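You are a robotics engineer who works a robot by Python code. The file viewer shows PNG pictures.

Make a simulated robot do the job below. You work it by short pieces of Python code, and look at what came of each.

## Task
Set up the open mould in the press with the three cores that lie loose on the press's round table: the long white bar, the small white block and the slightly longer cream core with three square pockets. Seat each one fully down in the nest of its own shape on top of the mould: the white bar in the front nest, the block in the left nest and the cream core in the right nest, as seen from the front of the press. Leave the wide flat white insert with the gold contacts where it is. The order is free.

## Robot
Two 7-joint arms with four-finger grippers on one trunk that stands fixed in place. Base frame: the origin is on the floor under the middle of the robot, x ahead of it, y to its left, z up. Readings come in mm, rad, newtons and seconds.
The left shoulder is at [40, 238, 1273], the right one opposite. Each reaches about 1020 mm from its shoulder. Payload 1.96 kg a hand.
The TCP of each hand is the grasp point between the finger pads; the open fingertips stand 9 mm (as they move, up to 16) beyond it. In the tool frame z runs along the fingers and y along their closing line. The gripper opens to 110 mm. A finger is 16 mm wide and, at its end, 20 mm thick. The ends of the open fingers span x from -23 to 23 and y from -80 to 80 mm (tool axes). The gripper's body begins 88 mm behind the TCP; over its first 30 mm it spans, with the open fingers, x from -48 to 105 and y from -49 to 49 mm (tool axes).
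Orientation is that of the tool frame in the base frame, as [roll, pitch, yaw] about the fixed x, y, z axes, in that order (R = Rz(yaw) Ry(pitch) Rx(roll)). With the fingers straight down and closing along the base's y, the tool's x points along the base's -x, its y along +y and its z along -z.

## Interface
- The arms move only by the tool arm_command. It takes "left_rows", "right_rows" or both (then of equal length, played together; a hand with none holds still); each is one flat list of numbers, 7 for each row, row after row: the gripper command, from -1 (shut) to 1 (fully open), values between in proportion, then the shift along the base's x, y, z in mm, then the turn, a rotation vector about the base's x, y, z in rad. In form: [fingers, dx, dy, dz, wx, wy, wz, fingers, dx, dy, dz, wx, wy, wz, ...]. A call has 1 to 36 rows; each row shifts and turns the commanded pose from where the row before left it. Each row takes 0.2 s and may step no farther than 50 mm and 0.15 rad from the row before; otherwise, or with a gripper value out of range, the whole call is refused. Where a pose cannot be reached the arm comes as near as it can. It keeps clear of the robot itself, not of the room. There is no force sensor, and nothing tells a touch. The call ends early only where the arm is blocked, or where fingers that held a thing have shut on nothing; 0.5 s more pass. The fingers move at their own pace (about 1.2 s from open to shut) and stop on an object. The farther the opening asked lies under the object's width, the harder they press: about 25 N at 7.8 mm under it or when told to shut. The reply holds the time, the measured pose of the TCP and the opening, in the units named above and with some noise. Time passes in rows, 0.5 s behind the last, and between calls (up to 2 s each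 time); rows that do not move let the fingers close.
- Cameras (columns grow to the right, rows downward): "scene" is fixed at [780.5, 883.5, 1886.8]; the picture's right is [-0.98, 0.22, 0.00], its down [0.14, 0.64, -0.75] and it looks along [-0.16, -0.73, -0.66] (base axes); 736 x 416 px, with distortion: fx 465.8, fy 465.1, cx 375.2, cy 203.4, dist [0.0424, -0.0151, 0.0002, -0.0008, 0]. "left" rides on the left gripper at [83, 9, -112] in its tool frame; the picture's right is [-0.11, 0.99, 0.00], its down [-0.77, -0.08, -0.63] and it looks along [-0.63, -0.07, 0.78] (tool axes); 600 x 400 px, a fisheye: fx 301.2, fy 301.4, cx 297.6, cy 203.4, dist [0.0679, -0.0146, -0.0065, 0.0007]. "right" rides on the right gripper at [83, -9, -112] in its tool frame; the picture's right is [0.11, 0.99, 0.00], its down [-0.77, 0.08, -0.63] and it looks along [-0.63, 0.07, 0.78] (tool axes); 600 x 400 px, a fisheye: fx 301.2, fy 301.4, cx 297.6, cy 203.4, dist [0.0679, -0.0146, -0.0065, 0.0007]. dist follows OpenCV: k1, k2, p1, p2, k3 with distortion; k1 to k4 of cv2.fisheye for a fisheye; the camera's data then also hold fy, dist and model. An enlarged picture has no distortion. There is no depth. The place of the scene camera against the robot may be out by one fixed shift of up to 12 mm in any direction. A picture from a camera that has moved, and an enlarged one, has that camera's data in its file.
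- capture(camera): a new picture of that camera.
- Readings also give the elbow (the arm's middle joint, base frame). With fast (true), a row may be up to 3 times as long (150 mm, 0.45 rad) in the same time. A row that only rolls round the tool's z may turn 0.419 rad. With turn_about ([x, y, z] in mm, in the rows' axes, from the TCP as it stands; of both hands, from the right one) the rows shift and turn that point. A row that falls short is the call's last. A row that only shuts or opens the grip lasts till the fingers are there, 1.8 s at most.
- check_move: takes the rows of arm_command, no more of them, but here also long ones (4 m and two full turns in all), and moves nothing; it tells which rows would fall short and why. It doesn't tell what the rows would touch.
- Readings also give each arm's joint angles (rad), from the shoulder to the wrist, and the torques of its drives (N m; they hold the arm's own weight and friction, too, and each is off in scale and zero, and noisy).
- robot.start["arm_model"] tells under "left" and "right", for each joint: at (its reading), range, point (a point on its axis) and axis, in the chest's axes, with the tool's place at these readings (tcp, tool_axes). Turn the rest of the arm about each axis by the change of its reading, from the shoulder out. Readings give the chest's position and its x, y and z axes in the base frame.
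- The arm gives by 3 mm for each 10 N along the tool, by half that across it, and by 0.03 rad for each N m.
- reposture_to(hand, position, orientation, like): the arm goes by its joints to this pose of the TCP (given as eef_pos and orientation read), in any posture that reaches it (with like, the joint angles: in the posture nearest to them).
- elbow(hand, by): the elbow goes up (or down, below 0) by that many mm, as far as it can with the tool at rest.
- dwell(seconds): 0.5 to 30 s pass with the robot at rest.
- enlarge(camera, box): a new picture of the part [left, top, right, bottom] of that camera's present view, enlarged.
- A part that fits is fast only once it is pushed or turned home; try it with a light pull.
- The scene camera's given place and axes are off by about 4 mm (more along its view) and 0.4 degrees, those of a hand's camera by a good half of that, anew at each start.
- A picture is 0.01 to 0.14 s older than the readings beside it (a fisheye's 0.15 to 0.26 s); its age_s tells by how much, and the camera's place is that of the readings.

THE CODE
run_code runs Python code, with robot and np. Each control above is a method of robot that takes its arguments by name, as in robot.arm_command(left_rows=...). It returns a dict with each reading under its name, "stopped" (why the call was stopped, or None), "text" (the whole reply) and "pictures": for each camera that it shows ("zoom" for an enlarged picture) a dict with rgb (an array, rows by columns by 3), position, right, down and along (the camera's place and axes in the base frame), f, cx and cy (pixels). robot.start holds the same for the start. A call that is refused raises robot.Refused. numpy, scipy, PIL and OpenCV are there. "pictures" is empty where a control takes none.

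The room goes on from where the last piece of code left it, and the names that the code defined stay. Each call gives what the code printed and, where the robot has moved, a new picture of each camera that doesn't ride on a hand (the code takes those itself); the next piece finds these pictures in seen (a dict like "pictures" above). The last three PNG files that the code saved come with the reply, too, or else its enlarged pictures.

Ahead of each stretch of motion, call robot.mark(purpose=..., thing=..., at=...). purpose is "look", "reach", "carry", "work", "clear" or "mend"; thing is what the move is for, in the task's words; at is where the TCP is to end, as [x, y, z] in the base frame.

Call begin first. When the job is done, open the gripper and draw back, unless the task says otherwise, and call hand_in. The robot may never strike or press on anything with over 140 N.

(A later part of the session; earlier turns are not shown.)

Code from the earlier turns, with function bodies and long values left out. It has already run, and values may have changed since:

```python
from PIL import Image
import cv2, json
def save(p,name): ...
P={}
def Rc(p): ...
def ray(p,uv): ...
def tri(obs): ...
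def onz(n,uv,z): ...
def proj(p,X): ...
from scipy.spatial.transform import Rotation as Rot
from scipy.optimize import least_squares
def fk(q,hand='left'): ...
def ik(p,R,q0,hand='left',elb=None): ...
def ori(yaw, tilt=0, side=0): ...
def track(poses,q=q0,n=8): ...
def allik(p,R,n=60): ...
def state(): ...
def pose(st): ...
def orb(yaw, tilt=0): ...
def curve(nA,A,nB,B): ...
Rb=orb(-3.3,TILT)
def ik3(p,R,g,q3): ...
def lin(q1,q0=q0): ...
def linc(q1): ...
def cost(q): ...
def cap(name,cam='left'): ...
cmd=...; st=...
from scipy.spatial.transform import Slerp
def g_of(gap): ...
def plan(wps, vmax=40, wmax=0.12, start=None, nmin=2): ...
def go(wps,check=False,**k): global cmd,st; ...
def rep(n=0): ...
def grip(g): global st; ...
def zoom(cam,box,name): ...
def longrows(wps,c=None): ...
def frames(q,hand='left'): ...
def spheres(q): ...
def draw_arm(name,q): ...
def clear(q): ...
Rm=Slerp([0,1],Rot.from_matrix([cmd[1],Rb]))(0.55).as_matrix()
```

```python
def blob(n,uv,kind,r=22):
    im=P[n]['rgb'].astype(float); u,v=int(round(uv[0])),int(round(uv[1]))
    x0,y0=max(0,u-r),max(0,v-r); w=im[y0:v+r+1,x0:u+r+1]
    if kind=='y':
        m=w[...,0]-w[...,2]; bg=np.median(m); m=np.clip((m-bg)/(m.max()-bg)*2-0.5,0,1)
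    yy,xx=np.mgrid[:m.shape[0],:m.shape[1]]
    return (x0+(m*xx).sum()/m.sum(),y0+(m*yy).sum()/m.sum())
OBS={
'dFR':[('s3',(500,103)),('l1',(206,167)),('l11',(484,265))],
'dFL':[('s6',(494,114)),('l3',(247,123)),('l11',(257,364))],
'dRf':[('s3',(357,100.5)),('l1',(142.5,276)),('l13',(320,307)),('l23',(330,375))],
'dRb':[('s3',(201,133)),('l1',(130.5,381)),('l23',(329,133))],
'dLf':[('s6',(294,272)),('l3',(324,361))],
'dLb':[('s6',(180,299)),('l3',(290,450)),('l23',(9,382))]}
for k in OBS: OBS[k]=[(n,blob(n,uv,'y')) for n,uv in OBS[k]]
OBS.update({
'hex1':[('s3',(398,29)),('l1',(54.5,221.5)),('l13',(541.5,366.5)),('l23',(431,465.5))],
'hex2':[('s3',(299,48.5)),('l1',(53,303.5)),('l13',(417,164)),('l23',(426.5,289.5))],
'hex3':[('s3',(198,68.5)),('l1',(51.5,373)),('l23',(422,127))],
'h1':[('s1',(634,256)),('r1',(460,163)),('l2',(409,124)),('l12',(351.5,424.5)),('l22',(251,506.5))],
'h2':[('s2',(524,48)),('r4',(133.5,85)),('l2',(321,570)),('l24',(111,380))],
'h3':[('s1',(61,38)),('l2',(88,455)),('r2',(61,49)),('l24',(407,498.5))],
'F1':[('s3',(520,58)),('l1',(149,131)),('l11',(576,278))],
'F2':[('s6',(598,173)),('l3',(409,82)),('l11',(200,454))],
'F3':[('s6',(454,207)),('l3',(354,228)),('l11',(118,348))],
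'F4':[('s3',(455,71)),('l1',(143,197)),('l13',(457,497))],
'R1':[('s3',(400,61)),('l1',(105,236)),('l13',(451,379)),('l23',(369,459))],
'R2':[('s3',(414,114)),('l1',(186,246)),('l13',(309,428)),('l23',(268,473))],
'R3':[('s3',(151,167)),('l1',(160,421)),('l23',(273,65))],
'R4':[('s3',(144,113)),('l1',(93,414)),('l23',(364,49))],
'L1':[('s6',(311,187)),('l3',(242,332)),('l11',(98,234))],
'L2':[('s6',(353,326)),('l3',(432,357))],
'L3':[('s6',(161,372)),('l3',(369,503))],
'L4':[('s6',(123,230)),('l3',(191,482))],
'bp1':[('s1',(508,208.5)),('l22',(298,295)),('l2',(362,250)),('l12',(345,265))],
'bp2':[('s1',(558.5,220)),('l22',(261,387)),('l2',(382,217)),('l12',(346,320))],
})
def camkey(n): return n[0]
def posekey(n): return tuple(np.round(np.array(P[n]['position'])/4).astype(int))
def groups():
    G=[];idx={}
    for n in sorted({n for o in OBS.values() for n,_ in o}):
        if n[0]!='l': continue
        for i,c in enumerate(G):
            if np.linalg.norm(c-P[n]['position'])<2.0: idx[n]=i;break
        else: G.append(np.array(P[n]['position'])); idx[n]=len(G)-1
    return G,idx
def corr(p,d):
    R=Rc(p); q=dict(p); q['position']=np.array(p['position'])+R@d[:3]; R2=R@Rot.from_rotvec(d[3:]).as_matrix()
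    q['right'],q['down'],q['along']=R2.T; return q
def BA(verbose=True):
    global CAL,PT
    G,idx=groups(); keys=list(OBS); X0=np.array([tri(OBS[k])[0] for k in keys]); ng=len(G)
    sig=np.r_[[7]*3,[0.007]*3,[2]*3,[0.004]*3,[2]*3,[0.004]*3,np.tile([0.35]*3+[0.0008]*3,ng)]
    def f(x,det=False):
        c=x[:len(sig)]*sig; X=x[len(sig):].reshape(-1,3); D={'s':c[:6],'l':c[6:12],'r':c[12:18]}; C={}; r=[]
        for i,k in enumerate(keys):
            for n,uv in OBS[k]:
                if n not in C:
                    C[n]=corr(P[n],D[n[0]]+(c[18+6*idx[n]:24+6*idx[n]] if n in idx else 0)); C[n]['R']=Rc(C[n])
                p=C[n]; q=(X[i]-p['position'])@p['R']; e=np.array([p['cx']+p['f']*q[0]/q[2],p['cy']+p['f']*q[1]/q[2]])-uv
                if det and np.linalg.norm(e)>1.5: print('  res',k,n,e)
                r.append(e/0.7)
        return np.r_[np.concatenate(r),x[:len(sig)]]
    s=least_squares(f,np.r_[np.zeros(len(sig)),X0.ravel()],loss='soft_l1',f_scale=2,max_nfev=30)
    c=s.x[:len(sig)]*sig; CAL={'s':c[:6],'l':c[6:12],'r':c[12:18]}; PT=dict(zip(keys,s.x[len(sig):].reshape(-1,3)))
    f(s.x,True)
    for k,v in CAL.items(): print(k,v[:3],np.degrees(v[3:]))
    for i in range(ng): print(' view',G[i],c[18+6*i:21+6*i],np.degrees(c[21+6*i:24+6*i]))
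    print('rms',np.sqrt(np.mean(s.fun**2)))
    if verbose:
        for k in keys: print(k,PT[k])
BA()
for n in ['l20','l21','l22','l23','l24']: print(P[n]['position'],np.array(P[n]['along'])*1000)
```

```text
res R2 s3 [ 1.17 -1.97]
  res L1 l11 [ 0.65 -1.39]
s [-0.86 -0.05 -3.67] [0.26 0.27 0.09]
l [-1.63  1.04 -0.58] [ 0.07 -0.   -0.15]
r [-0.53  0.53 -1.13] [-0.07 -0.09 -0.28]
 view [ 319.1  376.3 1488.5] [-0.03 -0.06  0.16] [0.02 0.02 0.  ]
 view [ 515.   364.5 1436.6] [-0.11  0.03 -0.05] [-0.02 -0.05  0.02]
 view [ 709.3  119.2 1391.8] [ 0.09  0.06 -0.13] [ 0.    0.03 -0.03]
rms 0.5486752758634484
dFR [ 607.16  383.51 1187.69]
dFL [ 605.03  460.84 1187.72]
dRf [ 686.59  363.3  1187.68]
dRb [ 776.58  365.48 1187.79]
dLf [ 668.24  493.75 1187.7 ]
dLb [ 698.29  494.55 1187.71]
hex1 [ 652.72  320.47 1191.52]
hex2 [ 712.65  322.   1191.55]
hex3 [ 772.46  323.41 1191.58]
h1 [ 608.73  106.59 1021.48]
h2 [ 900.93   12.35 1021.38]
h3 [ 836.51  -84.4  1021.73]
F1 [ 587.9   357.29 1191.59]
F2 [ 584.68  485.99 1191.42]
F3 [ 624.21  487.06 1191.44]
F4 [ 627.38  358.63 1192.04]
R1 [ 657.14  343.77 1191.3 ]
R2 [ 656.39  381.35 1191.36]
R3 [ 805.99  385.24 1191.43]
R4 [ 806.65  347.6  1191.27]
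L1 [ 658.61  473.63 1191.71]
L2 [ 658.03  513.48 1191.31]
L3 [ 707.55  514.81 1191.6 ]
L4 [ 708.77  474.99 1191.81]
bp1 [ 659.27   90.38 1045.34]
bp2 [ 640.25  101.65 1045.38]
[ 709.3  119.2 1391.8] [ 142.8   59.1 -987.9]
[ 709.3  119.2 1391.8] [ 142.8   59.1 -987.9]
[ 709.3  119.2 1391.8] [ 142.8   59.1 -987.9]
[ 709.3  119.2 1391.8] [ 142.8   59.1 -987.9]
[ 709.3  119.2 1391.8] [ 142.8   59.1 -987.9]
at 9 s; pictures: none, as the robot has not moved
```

```python
def C(n): return corr(P[n],CAL[n[0]])
def tric(obs):
    A=np.zeros((3,3));b=np.zeros(3);rs=[]
    for n,uv in obs:
        o,d=ray(C(n),uv);M=np.eye(3)-np.outer(d,d);A+=M;b+=M@o;rs.append((o,M))
    x=np.linalg.solve(A,b); return x,np.array([np.linalg.norm(M@(x-o)) for o,M in rs])
def onzc(n,uv,z):
    o,d=ray(C(n),uv);return o+d*(z-o[2])/d[2]
print('bot near R',tric([('r4',(303,173)),('l21',(361,486))]))
print('bot near L',tric([('r4',(391,202)),('l21',(244,499)),('s2',(486,261))]))
print('top near R',tric([('r4',(302,197)),('l21',(361,463)),('s2',(480,164))]))
print('top near L',tric([('r4',(387,228)),('l21',(241,476)),('s2',(478,236))]))
print('top far L',tric([('r4',(276,405)),('l21',(213,101))]))
print('pin1',tric([('r4',(316.5,268.5)),('l21',(290,371)),('s2',(401,204))]))
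print('pin4',tric([('r4',(252,370)),('l21',(272,163)),('s2',(207,229))]))
print('tab1',tric([('l21',(355,365)),('s2',(406,157))]),tric([('l21',(358,423)),('s2',(455,151))]))
print('rib',tric([('l21',(238,445)),('s2',(456,230))]))
zoom('left',[160,110,290,240],'l25');zoom('left',[330,110,460,240],'l26');zoom('right',[235,235,305,305],'r11')
```

```text
bot near R (array([ 917.63,   84.01, 1022.15]), array([0.52, 0.52]))
bot near L (array([ 918.77,  120.14, 1022.02]), array([0.65, 0.6 , 0.83]))
top near R (array([ 916.89,   84.66, 1035.59]), array([0.3 , 0.07, 0.32]))
top near L (array([ 918.78,  119.99, 1035.73]), array([0.49, 0.44, 0.29]))
top far L (array([1045.8 ,  113.97, 1032.24]), array([1.89, 1.89]))
pin1 (array([ 946.04,  101.7 , 1040.63]), array([0.62, 0.41, 0.93]))
pin4 (array([1015.62,   97.72, 1040.01]), array([0.65, 0.22, 0.74]))
tab1 (array([ 942.62,   82.9 , 1044.29]), array([0.13, 0.13])) (array([ 924.38,   84.57, 1044.76]), array([0.37, 0.37]))
rib (array([ 925.58,  120.05, 1040.98]), array([0.11, 0.11]))
at 9 s; pictures: l25.png, l26.png, r11.png
```

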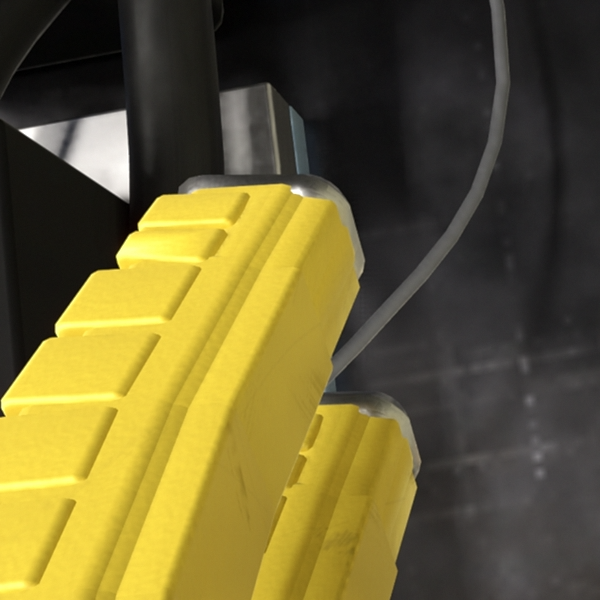

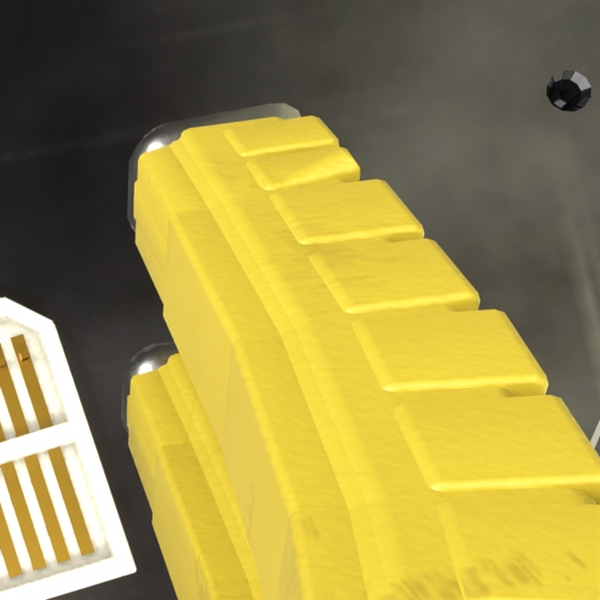

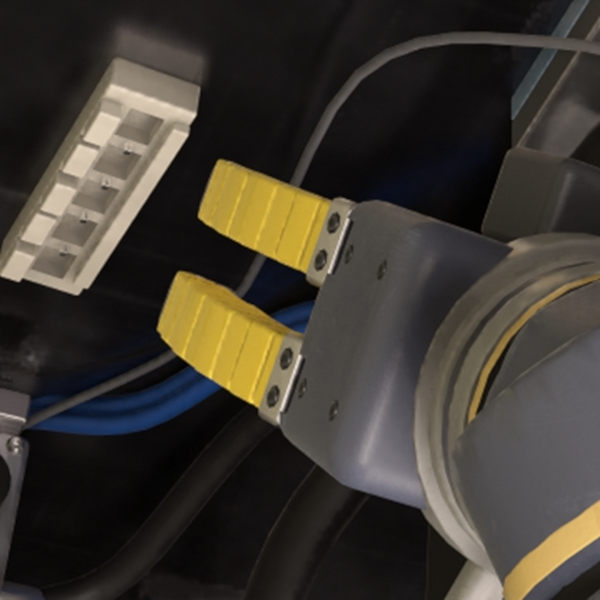

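```python
pt,Rt=pose(st)
def tool(X): return (X-pt)@Rt
def ontool(n,uv,ax,val):
    o,d=ray(C(n),uv); o=tool(o); d=d@Rt; return o+d*(val-o[ax])/d[ax]
x,e=tric([('r11',(157,333)),('l26',(318,117))]); print(tool(x),e)
for n,uv,xv in [('l26',(318,117),23),('l26',(139,155),23),('l26',(136,228),7),('l26',(131,377),-7),('l26',(129,425),-23),('l25',(158,196),23),('l25',(335,201),23),('l25',(359,279),7),('l25',(397,420),-7),('l25',(416,477),-23),('l26',(296,105),23),('l25',(188,177),23)]:
    print(n,uv,ontool(n,uv,0,xv))
zoom('scene',[298,172,338,222],'s10')
im=P['s10']['rgb'].copy()
for xx in [-23,-7,7,23]:
  for yy in [-29.4,29.4,-49,49]:
    uv=proj(C('s10'),np.array([pt+Rt@[xx,yy,0],pt+Rt@[xx,yy,16]])).astype(int); cv2.line(im,tuple(uv[0]),tuple(uv[1]),(255,0,0) if abs(yy)<30 else (0,0,255),1)
Image.fromarray(im).resize((1472,832),Image.LANCZOS).save('o.png')
```

```text
[23.41 48.25  9.41] [0.07 0.07]
l26 (318, 117) [23.   48.62 10.35]
l26 (139, 155) [23.   28.85  5.62]
l26 (136, 228) [ 7.   31.09 17.88]
l26 (131, 377) [-7.   29.05  6.68]
l26 (129, 425) [-23.    30.93  16.91]
l25 (158, 196) [ 23.   -51.05  10.56]
l25 (335, 201) [ 23.   -30.63   5.52]
l25 (359, 279) [  7.   -33.89  16.31]
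l25 (397, 420) [ -7.   -31.07   6.68]
l25 (416, 477) [-23.   -33.35  14.88]
l26 (296, 105) [23.   47.21 13.72]
l25 (188, 177) [ 23.   -48.81  14.42]
at 9 s; pictures: s10.png, o.png
```

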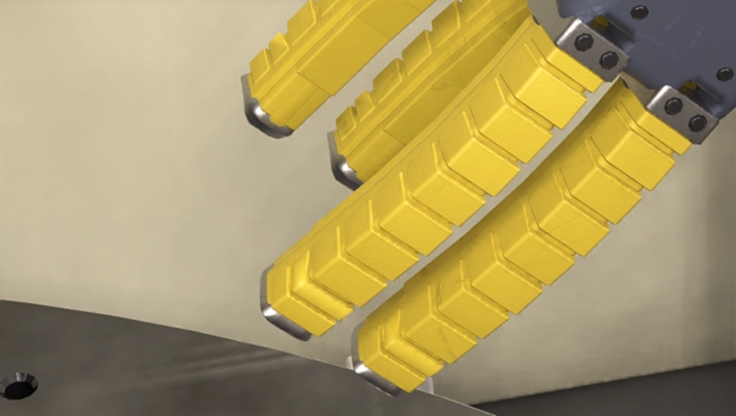

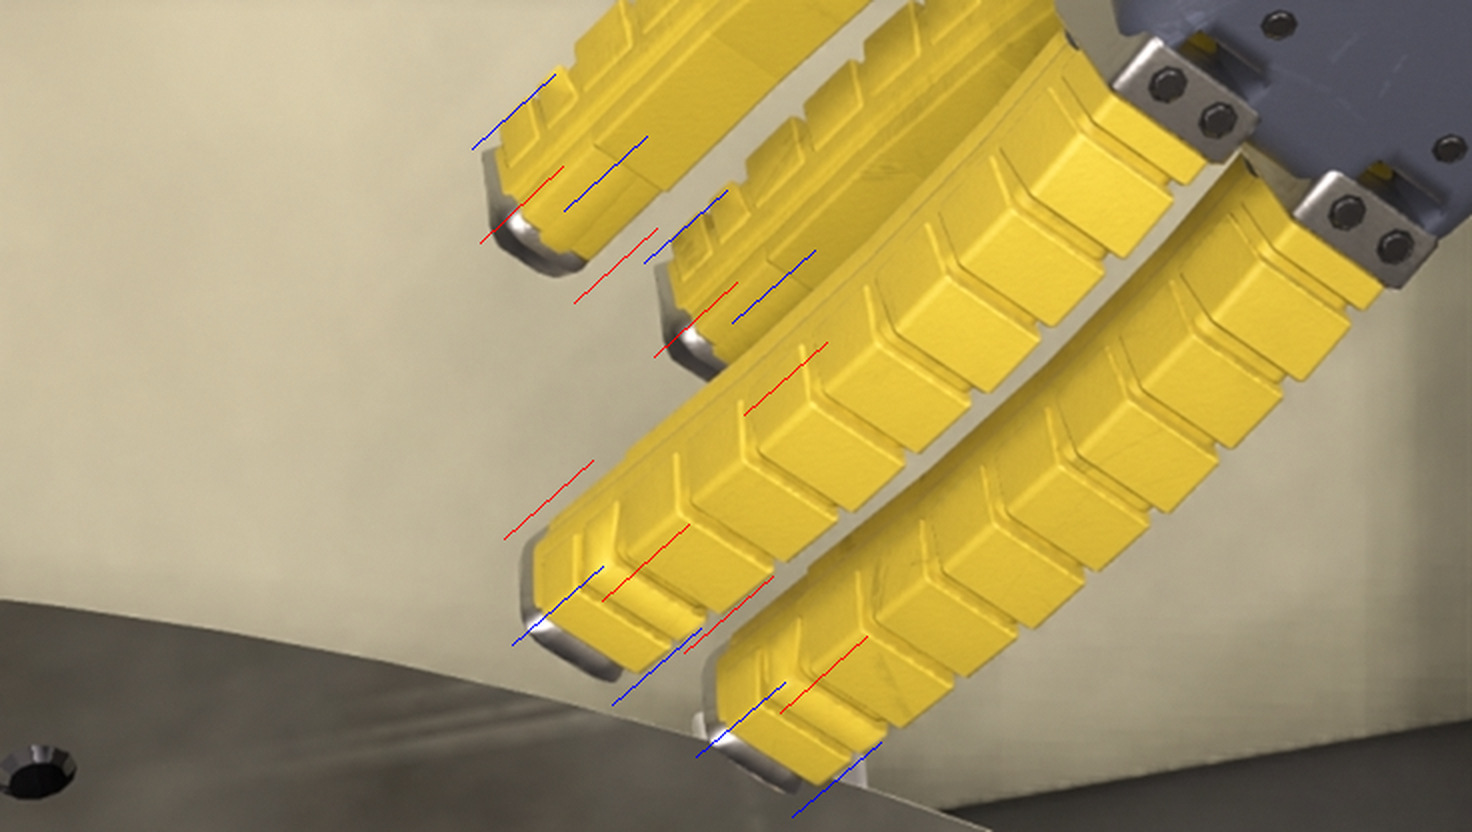

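```python
robot.mark(purpose='reach',thing='long white bar',at=[972,100,1052])
go([((870,107,1170),Rb,g_of(58)),((955,101.2,1095),Rb,g_of(58))])
cap('l30'); print(clear(np.array(st['left_joint angles'])))
zoom('left',[190,40,430,280],'l31'); zoom('right',[205,215,295,305],'r12')
```

```text
rows 9 stopped None t 11.2 pos [ 953.6  100.5 1095.3] err [-1.4 -0.7  0.3] rot err deg [-0.16  0.31 -0.27] gap 58.8
  q [ 1.58  0.14 -1.69  0.72 -2.24  0.96  0.48] tau [31.28 -0.62  7.11 -1.31 -0.73 -1.   -0.06] elbow [482.7, 269.1, 1274.3]
{'FR': 3, 'BR': 107, 'FL': 253, 'BL': 349, 'mould': 41}
at 11 s; pictures: scene, l30.png, l31.png, r12.png
```

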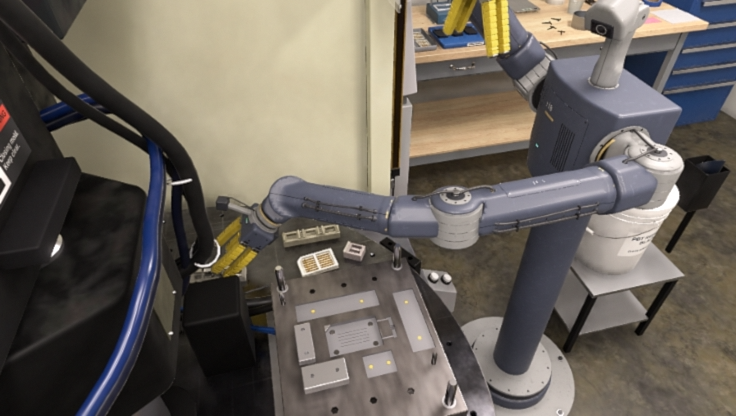

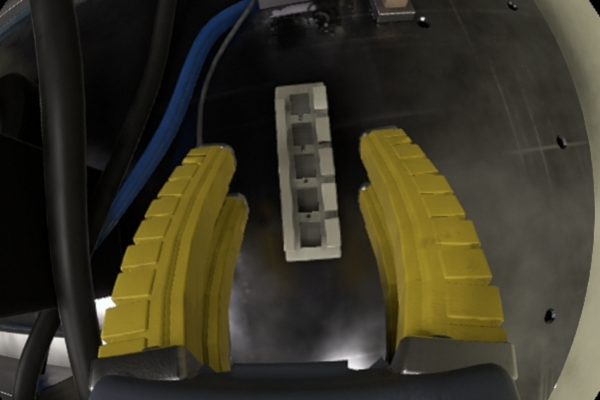

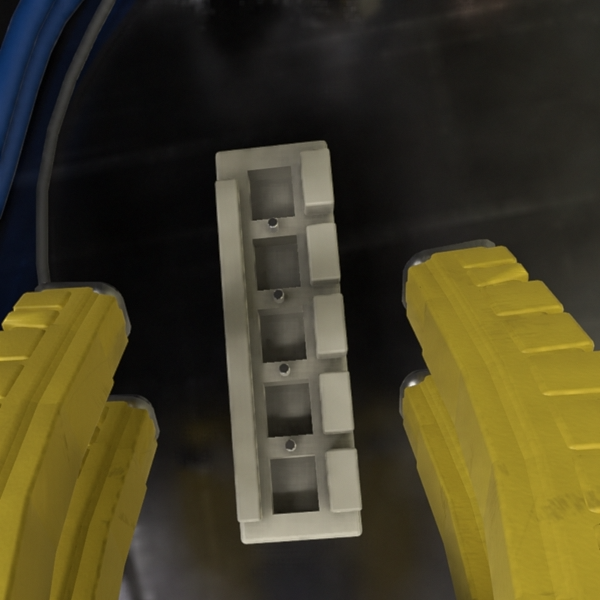

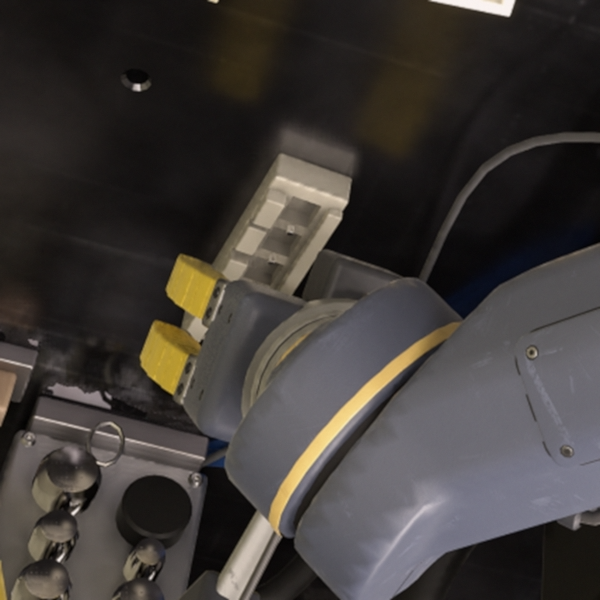

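```python
zoom('left',[255,70,365,180],'l32'); zoom('left',[255,165,365,275],'l33'); zoom('left',[500,265,600,365],'l34')
zoom('scene',[330,160,500,290],'s11'); draw_arm('s11',np.array(st['left_joint angles']))
Image.fromarray(np.hstack([P['l32']['rgb'],P['l33']['rgb']])).save('o.png'); save(P['l34'],'l34.png')
F=frames(np.array(st['left_joint angles'])); w=F[5][0];a5=F[4][1]; d=np.array([603,298,1249])-w; print(d@a5,np.linalg.norm(d-a5*(d@a5)))
```

```text
256.4147913165883 60.26544114859126
at 11 s; pictures: s11_o.png, o.png, l34.png
```

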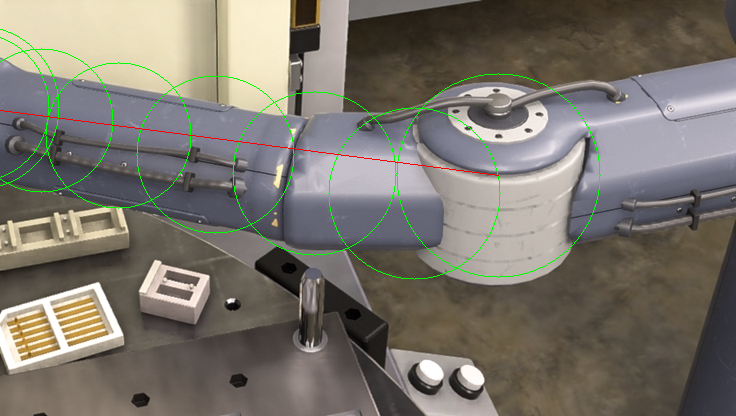

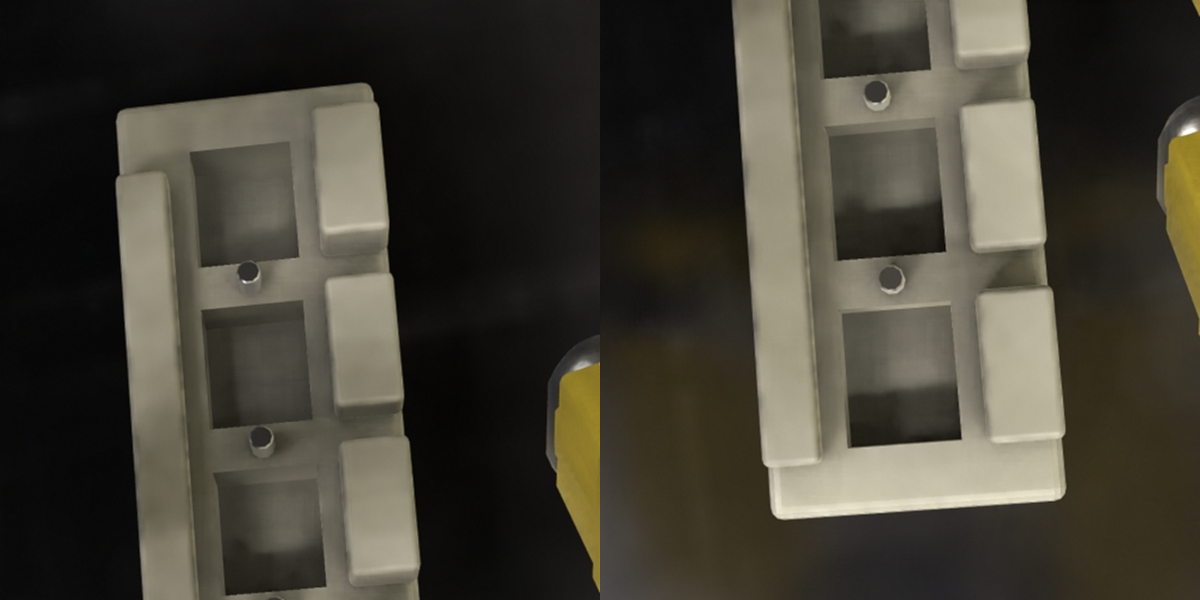

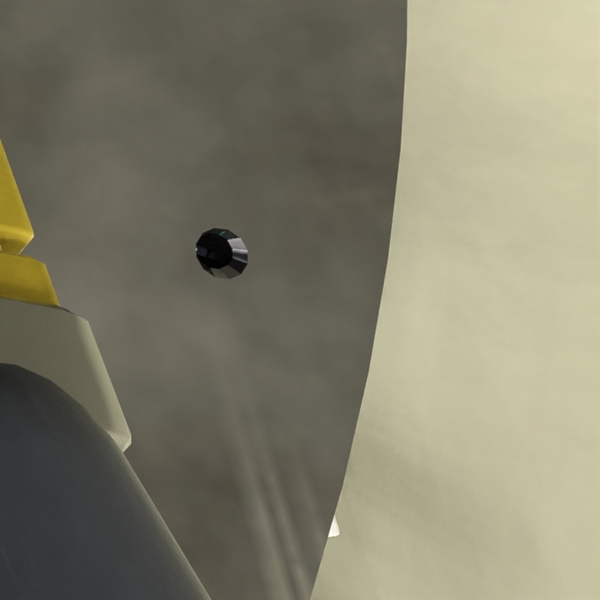

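```python
OBS['pin1']=[('r4',(316.5,268.5)),('l21',(290,371.5)),('s2',(401,204)),('l33',(291,278.5))]
OBS['pin2']=[('r4',(294.5,303)),('l21',(284,300.5)),('s2',(335,211)),('l33',(276.5,91.5))]
OBS['pin3']=[('r4',(273,337)),('l21',(278,231)),('l32',(261,437.5))]
OBS['pin4']=[('r4',(252,370)),('l21',(272,163)),('s2',(207,229)),('l32',(248,271.5))]
OBS['h2'].append(('l34',(221.5,253.5)))
OBS['bk1']=[('l21',(273,443)),('l33',(248,447))]
OBS['bk2']=[('l21',(317.5,439)),('l33',(361,439))]
OBS['bk3']=[('l21',(246.5,117)),('l32',(190,152))]
OBS['bk4']=[('l21',(289,112)),('l32',(290,142))]
BA(False)
for k in ['h1','h2','h3','pin1','pin2','pin3','pin4','bk1','bk2','bk3','bk4','F1','dFR','dFL']: print(k,PT[k])
q=np.array(st['left_joint angles'])
for q3 in [-1.69,-2.0,-2.2,-2.35]:
    qa,e=ik3(cmd[0],Rb,q,q3); print(q3,fk(qa)[2][3].round())
    for p in [(955,101,1095),(964,101,1072),(972,100,1052),(965,101,1095),(940,102,1130),(900,104,1170),(850,110,1230)]:
        qa,_,_=ik(np.array(p,float),Rb,qa); c=clear(qa); print('   ',p,qa[2].round(2),c['FR'],c['mould'])
```

```text
res h2 s2 [10.29 -8.61]
  res h2 r4 [1.31 1.31]
  res h2 l2 [-4.96  0.45]
  res h2 l24 [4.14 3.56]
  res h2 l34 [-384.89 -164.02]
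  res R2 s3 [ 1.16 -2.06]
  res L1 l11 [ 0.76 -1.42]
  res pin1 l21 [-0.32 -1.53]
  res pin1 s2 [-4.05  1.29]
s [-3.45  0.91  0.03] [0.27 0.42 0.25]
l [-1.82  0.48  1.95] [ 0.03 -0.11 -0.  ]
r [-0.31  1.6   1.65] [ 0.07 -0.11 -0.24]
 view [ 319.1  376.3 1488.5] [-0.06 -0.15  0.26] [-0.   -0.01 -0.02]
 view [ 515.   364.5 1436.6] [-0.15 -0.24 -0.44] [ 0.01 -0.02  0.06]
 view [ 709.3  119.2 1391.8] [ 0.92  0.64 -0.58] [-0.04  0.13 -0.01]
 view [ 928.    92.9 1231.8] [-0.46 -0.08  2.6 ] [ 0.04 -0.07 -0.02]
rms 37.10383278977443
h1 [ 608.69  106.61 1020.96]
h2 [ 894.88   12.49 1025.85]
h3 [ 834.81  -83.9  1021.78]
pin1 [ 945.8   100.71 1039.15]
pin2 [ 968.25   99.36 1039.62]
pin3 [ 990.51   98.14 1040.  ]
pin4 [1013.22   96.85 1039.68]
bk1 [ 927.05  108.69 1033.77]
bk2 [ 926.24   95.2  1033.22]
bk3 [1031.24  102.28 1038.82]
bk4 [1030.55   89.02 1038.48]
F1 [ 588.66  356.44 1190.2 ]
dFR [ 607.97  382.54 1186.31]
dFL [ 606.12  459.72 1186.34]
-1.69 [ 483.  269. 1272.]
    (955, 101, 1095) -1.69 3 40
    (964, 101, 1072) -1.67 7 25
    (972, 100, 1052) -1.64 22 22
    (965, 101, 1095) -1.67 11 38
    (940, 102, 1130) -1.7 14 66
    (900, 104, 1170) -1.73 47 105
    (850, 110, 1230) -1.74 107 160
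-2.0 [ 482.  260. 1304.]
    (955, 101, 1095) -2.0 27 72
    (964, 101, 1072) -1.98 21 53
    (972, 100, 1052) -1.95 27 41
    (965, 101, 1095) -1.97 29 67
    (940, 102, 1130) -2.01 47 101
    (900, 104, 1170) -2.04 88 146
    (850, 110, 1230) -2.05 145 202
-2.2 [ 481.  249. 1322.]
    (955, 101, 1095) -2.2 45 90
    (964, 101, 1072) -2.18 34 70
    (972, 100, 1052) -2.14 35 54
    (965, 101, 1095) -2.16 43 83
    (940, 102, 1130) -2.21 70 122
    (900, 104, 1170) -2.25 114 163
    (850, 110, 1230) -2.26 169 202
-2.35 [ 479.  239. 1335.]
    (955, 101, 1095) -2.35 60 104
    (964, 101, 1072) -2.32 46 81
    (972, 100, 1052) -2.28 42 63
    (965, 101, 1095) -2.31 55 95
    (940, 102, 1130) -2.37 87 136
    (900, 104, 1170) -2.42 131 163
    (850, 110, 1230) -2.43 182 202
at 11 s; pictures: none, as the robot has not moved
```

```python
OBS['h2'].pop(); OBS['h3'].append(('l34',(221.5,253.5)))
BA(False)
for k in ['h1','h2','h3','pin1','pin2','pin3','pin4','bk1','bk2','bk3','bk4','F1','dFR','dFL']: print(k,PT[k])
zt=np.mean([PT[k][2] for k in ['bk1','bk2','bk3','bk4']])
cs=np.array([onzc('l33',(174,520),zt),onzc('l33',(467,499),zt),onzc('l32',(372,82),zt),onzc('l32',(115,110),zt)]); print(cs,cs.mean(0))
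print(tric([('r4',(303,173)),('l21',(361,486))]),tric([('r4',(391,202)),('l21',(244,499)),('s2',(486,261))]))
for n,uv,xv in [('l26',(318,117),23),('l25',(158,196),23),('l26',(139,155),23),('l25',(335,201),23),('l26',(131,377),-7),('l25',(397,420),-7)]:
    print(n,uv,ontool(n,uv,0,xv))
```

```text
res R2 s3 [ 1.14 -2.01]
  res L1 l11 [ 0.66 -1.4 ]
  res pin1 s2 [-1.36 -0.7 ]
s [-3.42 -1.53 -3.35] [0.17 0.44 0.28]
l [-1.59  0.63 -0.26] [-0.02 -0.04  0.07]
r [-0.6   0.59 -1.97] [ 0.04 -0.1  -0.18]
 view [ 319.1  376.3 1488.5] [-0.   -0.05  0.12] [0.05 0.   0.01]
 view [ 515.   364.5 1436.6] [-0.16  0.06  0.07] [-0.04 -0.06  0.02]
 view [ 709.3  119.2 1391.8] [1.06 0.32 0.25] [-0.02  0.06 -0.05]
 view [ 928.    92.9 1231.8] [-0.65 -0.31 -0.55] [ 0.01 -0.01  0.02]
rms 0.64335120828176
h1 [ 607.94  106.26 1020.39]
h2 [ 899.81   11.12 1020.48]
h3 [ 835.46  -85.74 1020.15]
pin1 [ 945.37  100.13 1039.64]
pin2 [ 968.46   98.7  1039.68]
pin3 [ 991.31   97.4  1039.74]
pin4 [1014.66   96.03 1039.13]
bk1 [ 926.05  108.2  1036.19]
bk2 [ 925.19   94.53 1035.64]
bk3 [1034.4   101.61 1036.3 ]
bk4 [1033.75   87.86 1035.78]
F1 [ 588.23  356.95 1190.88]
dFR [ 607.61  383.14 1187.05]
dFL [ 605.81  460.56 1187.19]
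[[ 918.21  117.68 1035.98]
 [ 916.15   82.38 1035.98]
 [1039.67   74.95 1035.98]
 [1041.82  110.61 1035.98]] [ 978.96   96.41 1035.98]
(array([ 918.85,   83.39, 1018.85]), array([0.6, 0.6])) (array([ 918.22,  119.29, 1021.38]), array([0.91, 1.2 , 0.58]))
l26 (318, 117) [23.   48.5  10.18]
l25 (158, 196) [ 23.   -51.09  11.24]
l26 (139, 155) [23.   28.83  5.66]
l25 (335, 201) [ 23.   -30.61   6.05]
l26 (131, 377) [-7.   28.95  6.77]
l25 (397, 420) [ -7.   -31.14   7.13]
at 11 s; pictures: none, as the robot has not moved
```

```python
robot.mark(purpose='reach',thing='long white bar',at=[971,96.7,1052])
st=robot.elbow(hand='left',by=45); rep(); print(st['text'][:300])
if st['stopped'] is None and np.linalg.norm(pose(st)[0]-cmd[0])<3:
    go([((971.3,96.8,1052),Rb,g_of(54))],vmax=22)
cap('l40'); print(clear(np.array(st['left_joint angles'])))
zoom('left',[170,30,450,310],'l41'); zoom('right',[215,225,275,285],'r13')
```

```text
rows 0 stopped None t 12.5 pos [ 955.5  100.1 1095.9] err [ 0.5 -1.1  0.9] rot err deg [-0.02  0.08 -0.05] gap 58.8
  q [ 1.71  0.1  -2.12  0.72 -1.83  0.76  0.6 ] tau [31.25 -0.96  6.61 -6.38 -0.48 -0.79 -0.12] elbow [481.6, 254.9, 1314.4]
time_s: 12.5
left_eef_pos: [955.5, 100.1, 1095.9]
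left_orientation: [3.141, -0.819, -0.058]
left_finger_gap: 58.8
left_joint angles: [1.705, 0.099, -2.117, 0.719, -1.833, 0.759, 0.599]
left_joint torques: [31.25, -0.96, 6.61, -6.38, -0.48, -0.79, -0.12]
left_elbow: [481.6, 254.9, 1314.4]
right_eef_p
rows 3 stopped None t 13.6 pos [ 972.1   97.  1052.5] err [0.8 0.2 0.5] rot err deg [-0.3  -0.14 -0.23] gap 55.4
  q [ 1.59  0.03 -2.06  0.51 -1.77  0.72  0.46] tau [32.35 -0.71  4.84 -5.71 -0.49 -1.08 -0.11] elbow [482.2, 222.3, 1263.1]
{'FR': 31, 'BR': 104, 'FL': 297, 'BL': 368, 'mould': 50}
at 14 s; pictures: scene, l40.png, l41.png, r13.png
```

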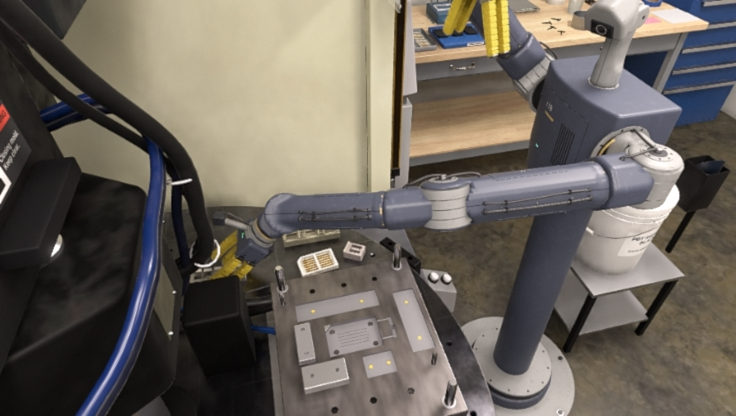

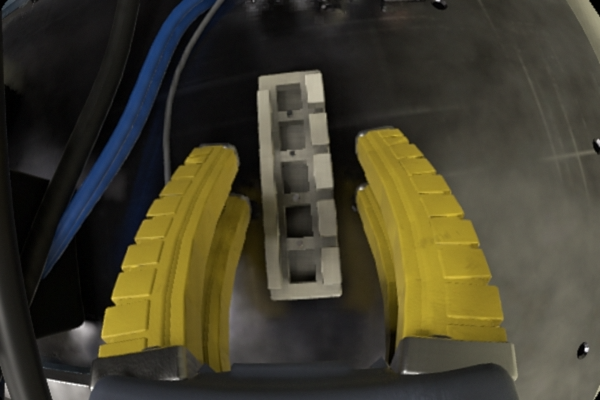

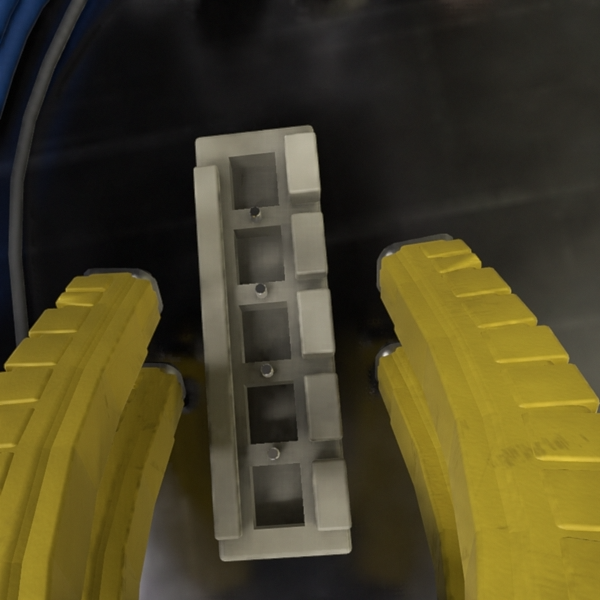

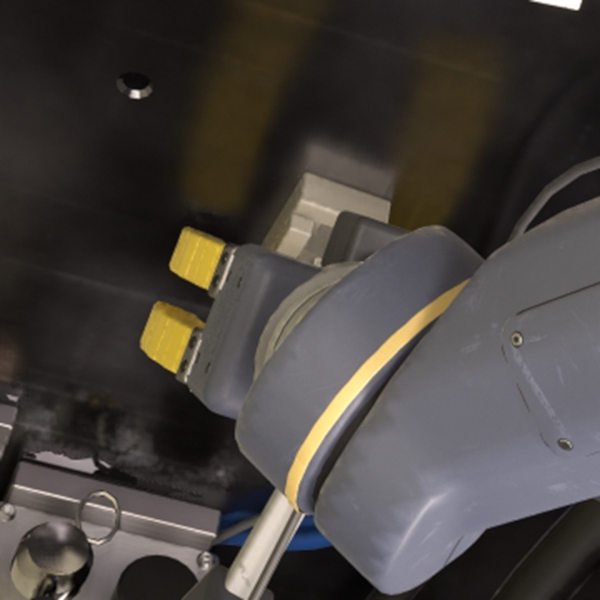

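```python
pt,Rt=pose(st)
for zt in [1034,1036,1038]:
    cs=np.array([onzc('l41',uv,zt) for uv in [(219,562.5),(352.5,552.5),(313.5,124),(194.5,138)]]); print(zt,cs.mean(0),np.linalg.norm(cs-np.roll(cs,1,0),axis=1),np.degrees(np.arctan2(*((cs[2]+cs[3]-cs[0]-cs[1])[[1,0]]))))
for uv in [(275,453),(266.5,370),(261,290),(255,212)]: print(onzc('l41',uv,1040))
for uv,xv in [((381,260),23),((151,279),23),((380,360),-7),((175,375),-7)]:
    x=ontool('l41',uv,0,xv); print(x,pt+Rt@x)
```

```text
1034 [ 980.03   98.78 1034.  ] [127.28  36.87 127.02  36.95] -3.426693496695398
1036 [ 979.55   98.69 1036.  ] [125.64  36.39 125.38  36.47] -3.4266934966954046
1038 [ 979.07   98.6  1038.  ] [124.    35.91 123.75  36.  ] -3.4266934966954086
[ 945.09  101.19 1040.  ]
[ 968.03  100.48 1040.  ]
[ 991.02   99.01 1040.  ]
[1014.45   97.7  1040.  ]
[23.   26.07 -3.74] [ 983.37   70.29 1072.04]
[ 23.   -26.01  -2.29] [ 987.64  122.2  1070.78]
[-7.   26.89 -0.91] [ 965.03   70.47 1048.13]
[ -7.   -27.29  -0.03] [ 969.01  124.51 1047.24]
at 14 s; pictures: none, as the robot has not moved
```

```python
g=g_of(22)
st=robot.arm_command(left_rows=[g,0,1.5,-0.3,0,0,0, g,0,0,0,0,0,0]); cmd[0]=cmd[0]+[0,1.5,-0.3]; cmd[2]=g; rep(2)
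zoom('left',[170,30,450,310],'l42');
```

```text
rows 2 stopped None t 14.5 pos [ 970.5   97.2 1054.7] err [-0.8 -1.1  3. ] rot err deg [-0.3  -0.14 -0.23] gap 34.3
  q [ 1.59  0.03 -2.06  0.51 -1.77  0.72  0.46] tau [30.38 -0.41  4.65 -4.97 -0.44 -0.77 -0.1 ] elbow [483.3, 217.4, 1269.1]
at 15 s; pictures: scene, l42.png
```

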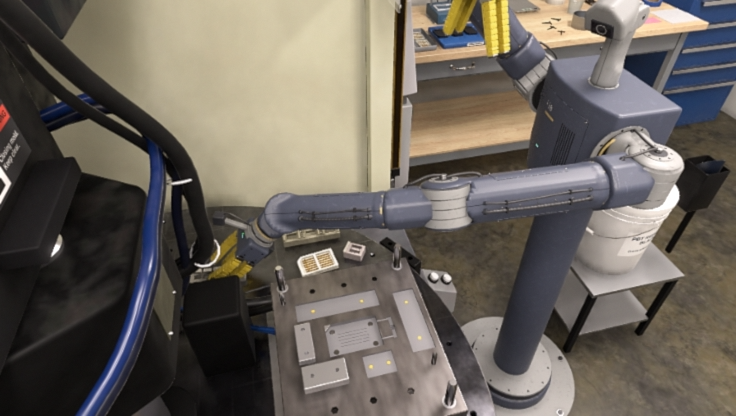

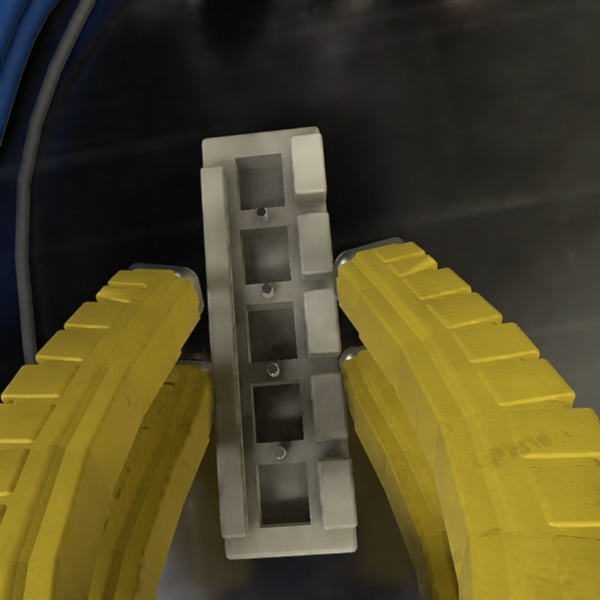

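```python
robot.mark(purpose='carry',thing='long white bar',at=[607,431,1219])
go([((963,99,1100),Rb,g),((890,102,1195),Rb,g)],vmax=32)
zoom('left',[170,30,450,310],'l50'); print(clear(np.array(st['left_joint angles'])))
```

```text
rows 7 stopped stopped in row 7 (left hand): the held thing left the tool; the commanded pose is now the measured one t 16.2 pos [ 891.9  103.  1194.1] err [ 1.9  1.  -0.9] rot err deg [-0.06 -0.04  0.02] gap 23.2
  q [ 1.96  0.22 -2.18  1.13 -1.93  0.86  0.83] tau [28.56 -1.36  8.2  -7.38 -0.73 -0.61 -0.14] elbow [453.6, 305.6, 1419.1]
{'FR': 127, 'BR': 179, 'FL': 282, 'BL': 391, 'mould': 181}
at 16 s; pictures: scene, l50.png
```

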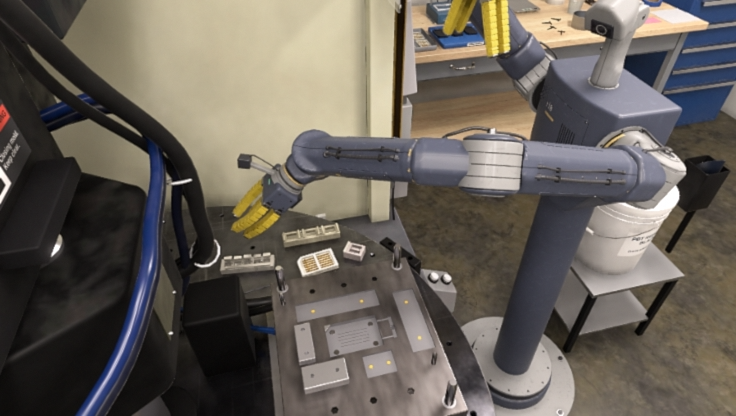

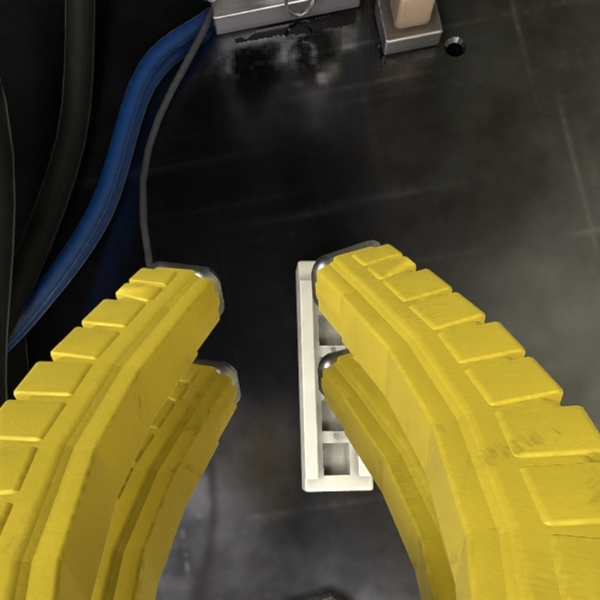

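```python
cmd=[*pose(st),g]
print(st['text'][:400])
cap('l51'); zoom('scene',[205,205,305,285],'s12'); zoom('right',[205,185,295,275],'r14')
```

```text
time_s: 16.2
left_eef_pos: [891.9, 103.0, 1194.1]
left_orientation: [3.14, -0.821, -0.056]
left_finger_gap: 23.2
left_joint angles: [1.96, 0.222, -2.182, 1.127, -1.929, 0.86, 0.826]
left_joint torques: [28.56, -1.36, 8.2, -7.38, -0.73, -0.61, -0.14]
left_elbow: [453.6, 305.6, 1419.1]
right_eef_pos: [366.0, 0.9, 1507.9]
right_orientation: [3.138, -0.001, -2.818]
right_finger_gap: 110.0
right_joint
at 16 s; pictures: l51.png, s12.png, r14.png
```

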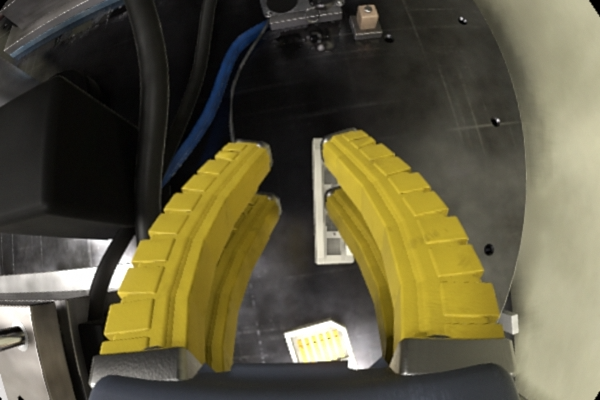

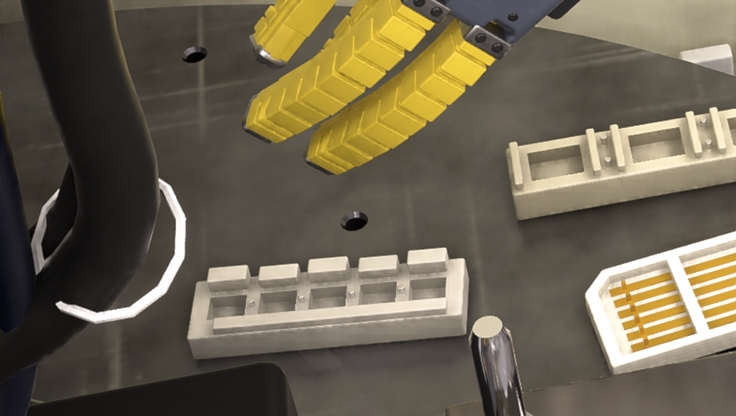

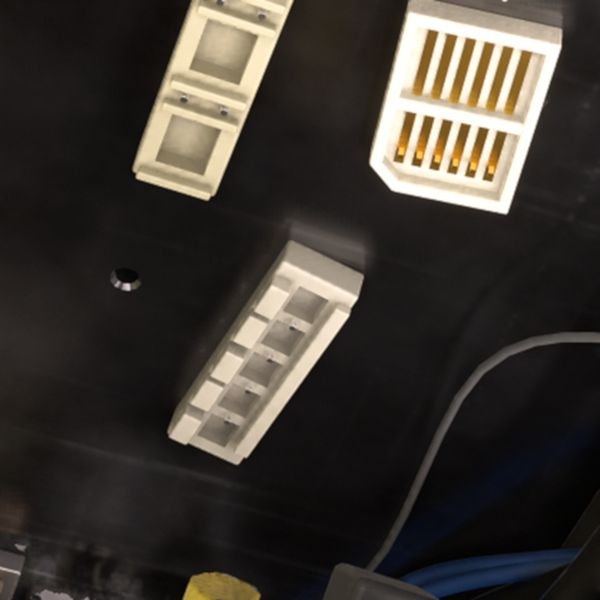

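```python
for a,b in [((401,283),(294,328)),((351,289),(271,359)),((301,292),(249,388)),((250,297),(228,417))]: print(tric([('s12',a),('r14',b)]))
cs=np.array([tric([('s12',a),('r14',b)])[0] for a,b in [((464,313),(359,295)),((464,258),(286,260)),((194,281),(167,437)),((187,337),(240,465))]]); print(cs,cs.mean(0),np.degrees(np.arctan2(*((cs[2]+cs[3]-cs[0]-cs[1])[[1,0]]))))
print(onzc('l50',(304,491),1035.5),onzc('l50',(373,488),1035.5),onzc('l50',(297,261),1035.5))
pt,Rt=pose(st)
zoom('left',[235,115,365,245],'l52'); zoom('scene',[226,194,272,244],'s13')
Image.fromarray(P['l52']['rgb']).resize((1200,1200),Image.LANCZOS).save('o.png')
```

```text
(array([ 876.26,   81.34, 1043.55]), array([1.32, 1.32]))
(array([ 899.33,   78.68, 1042.42]), array([1.19, 1.19]))
(array([ 921.72,   75.53, 1042.06]), array([1.71, 1.71]))
(array([ 944.78,   72.87, 1041.24]), array([1.99, 1.99]))
[[ 849.96  101.2  1038.69]
 [ 846.7    66.58 1037.29]
 [ 971.53   52.84 1038.11]
 [ 974.13   88.32 1039.33]] [ 910.58   77.23 1038.36] -6.102355871534437
[ 847.44  102.69 1035.5 ] [ 844.41   66.51 1035.5 ] [ 973.8    88.84 1035.5 ]
at 16 s; pictures: l52.png, s13.png, o.png
```

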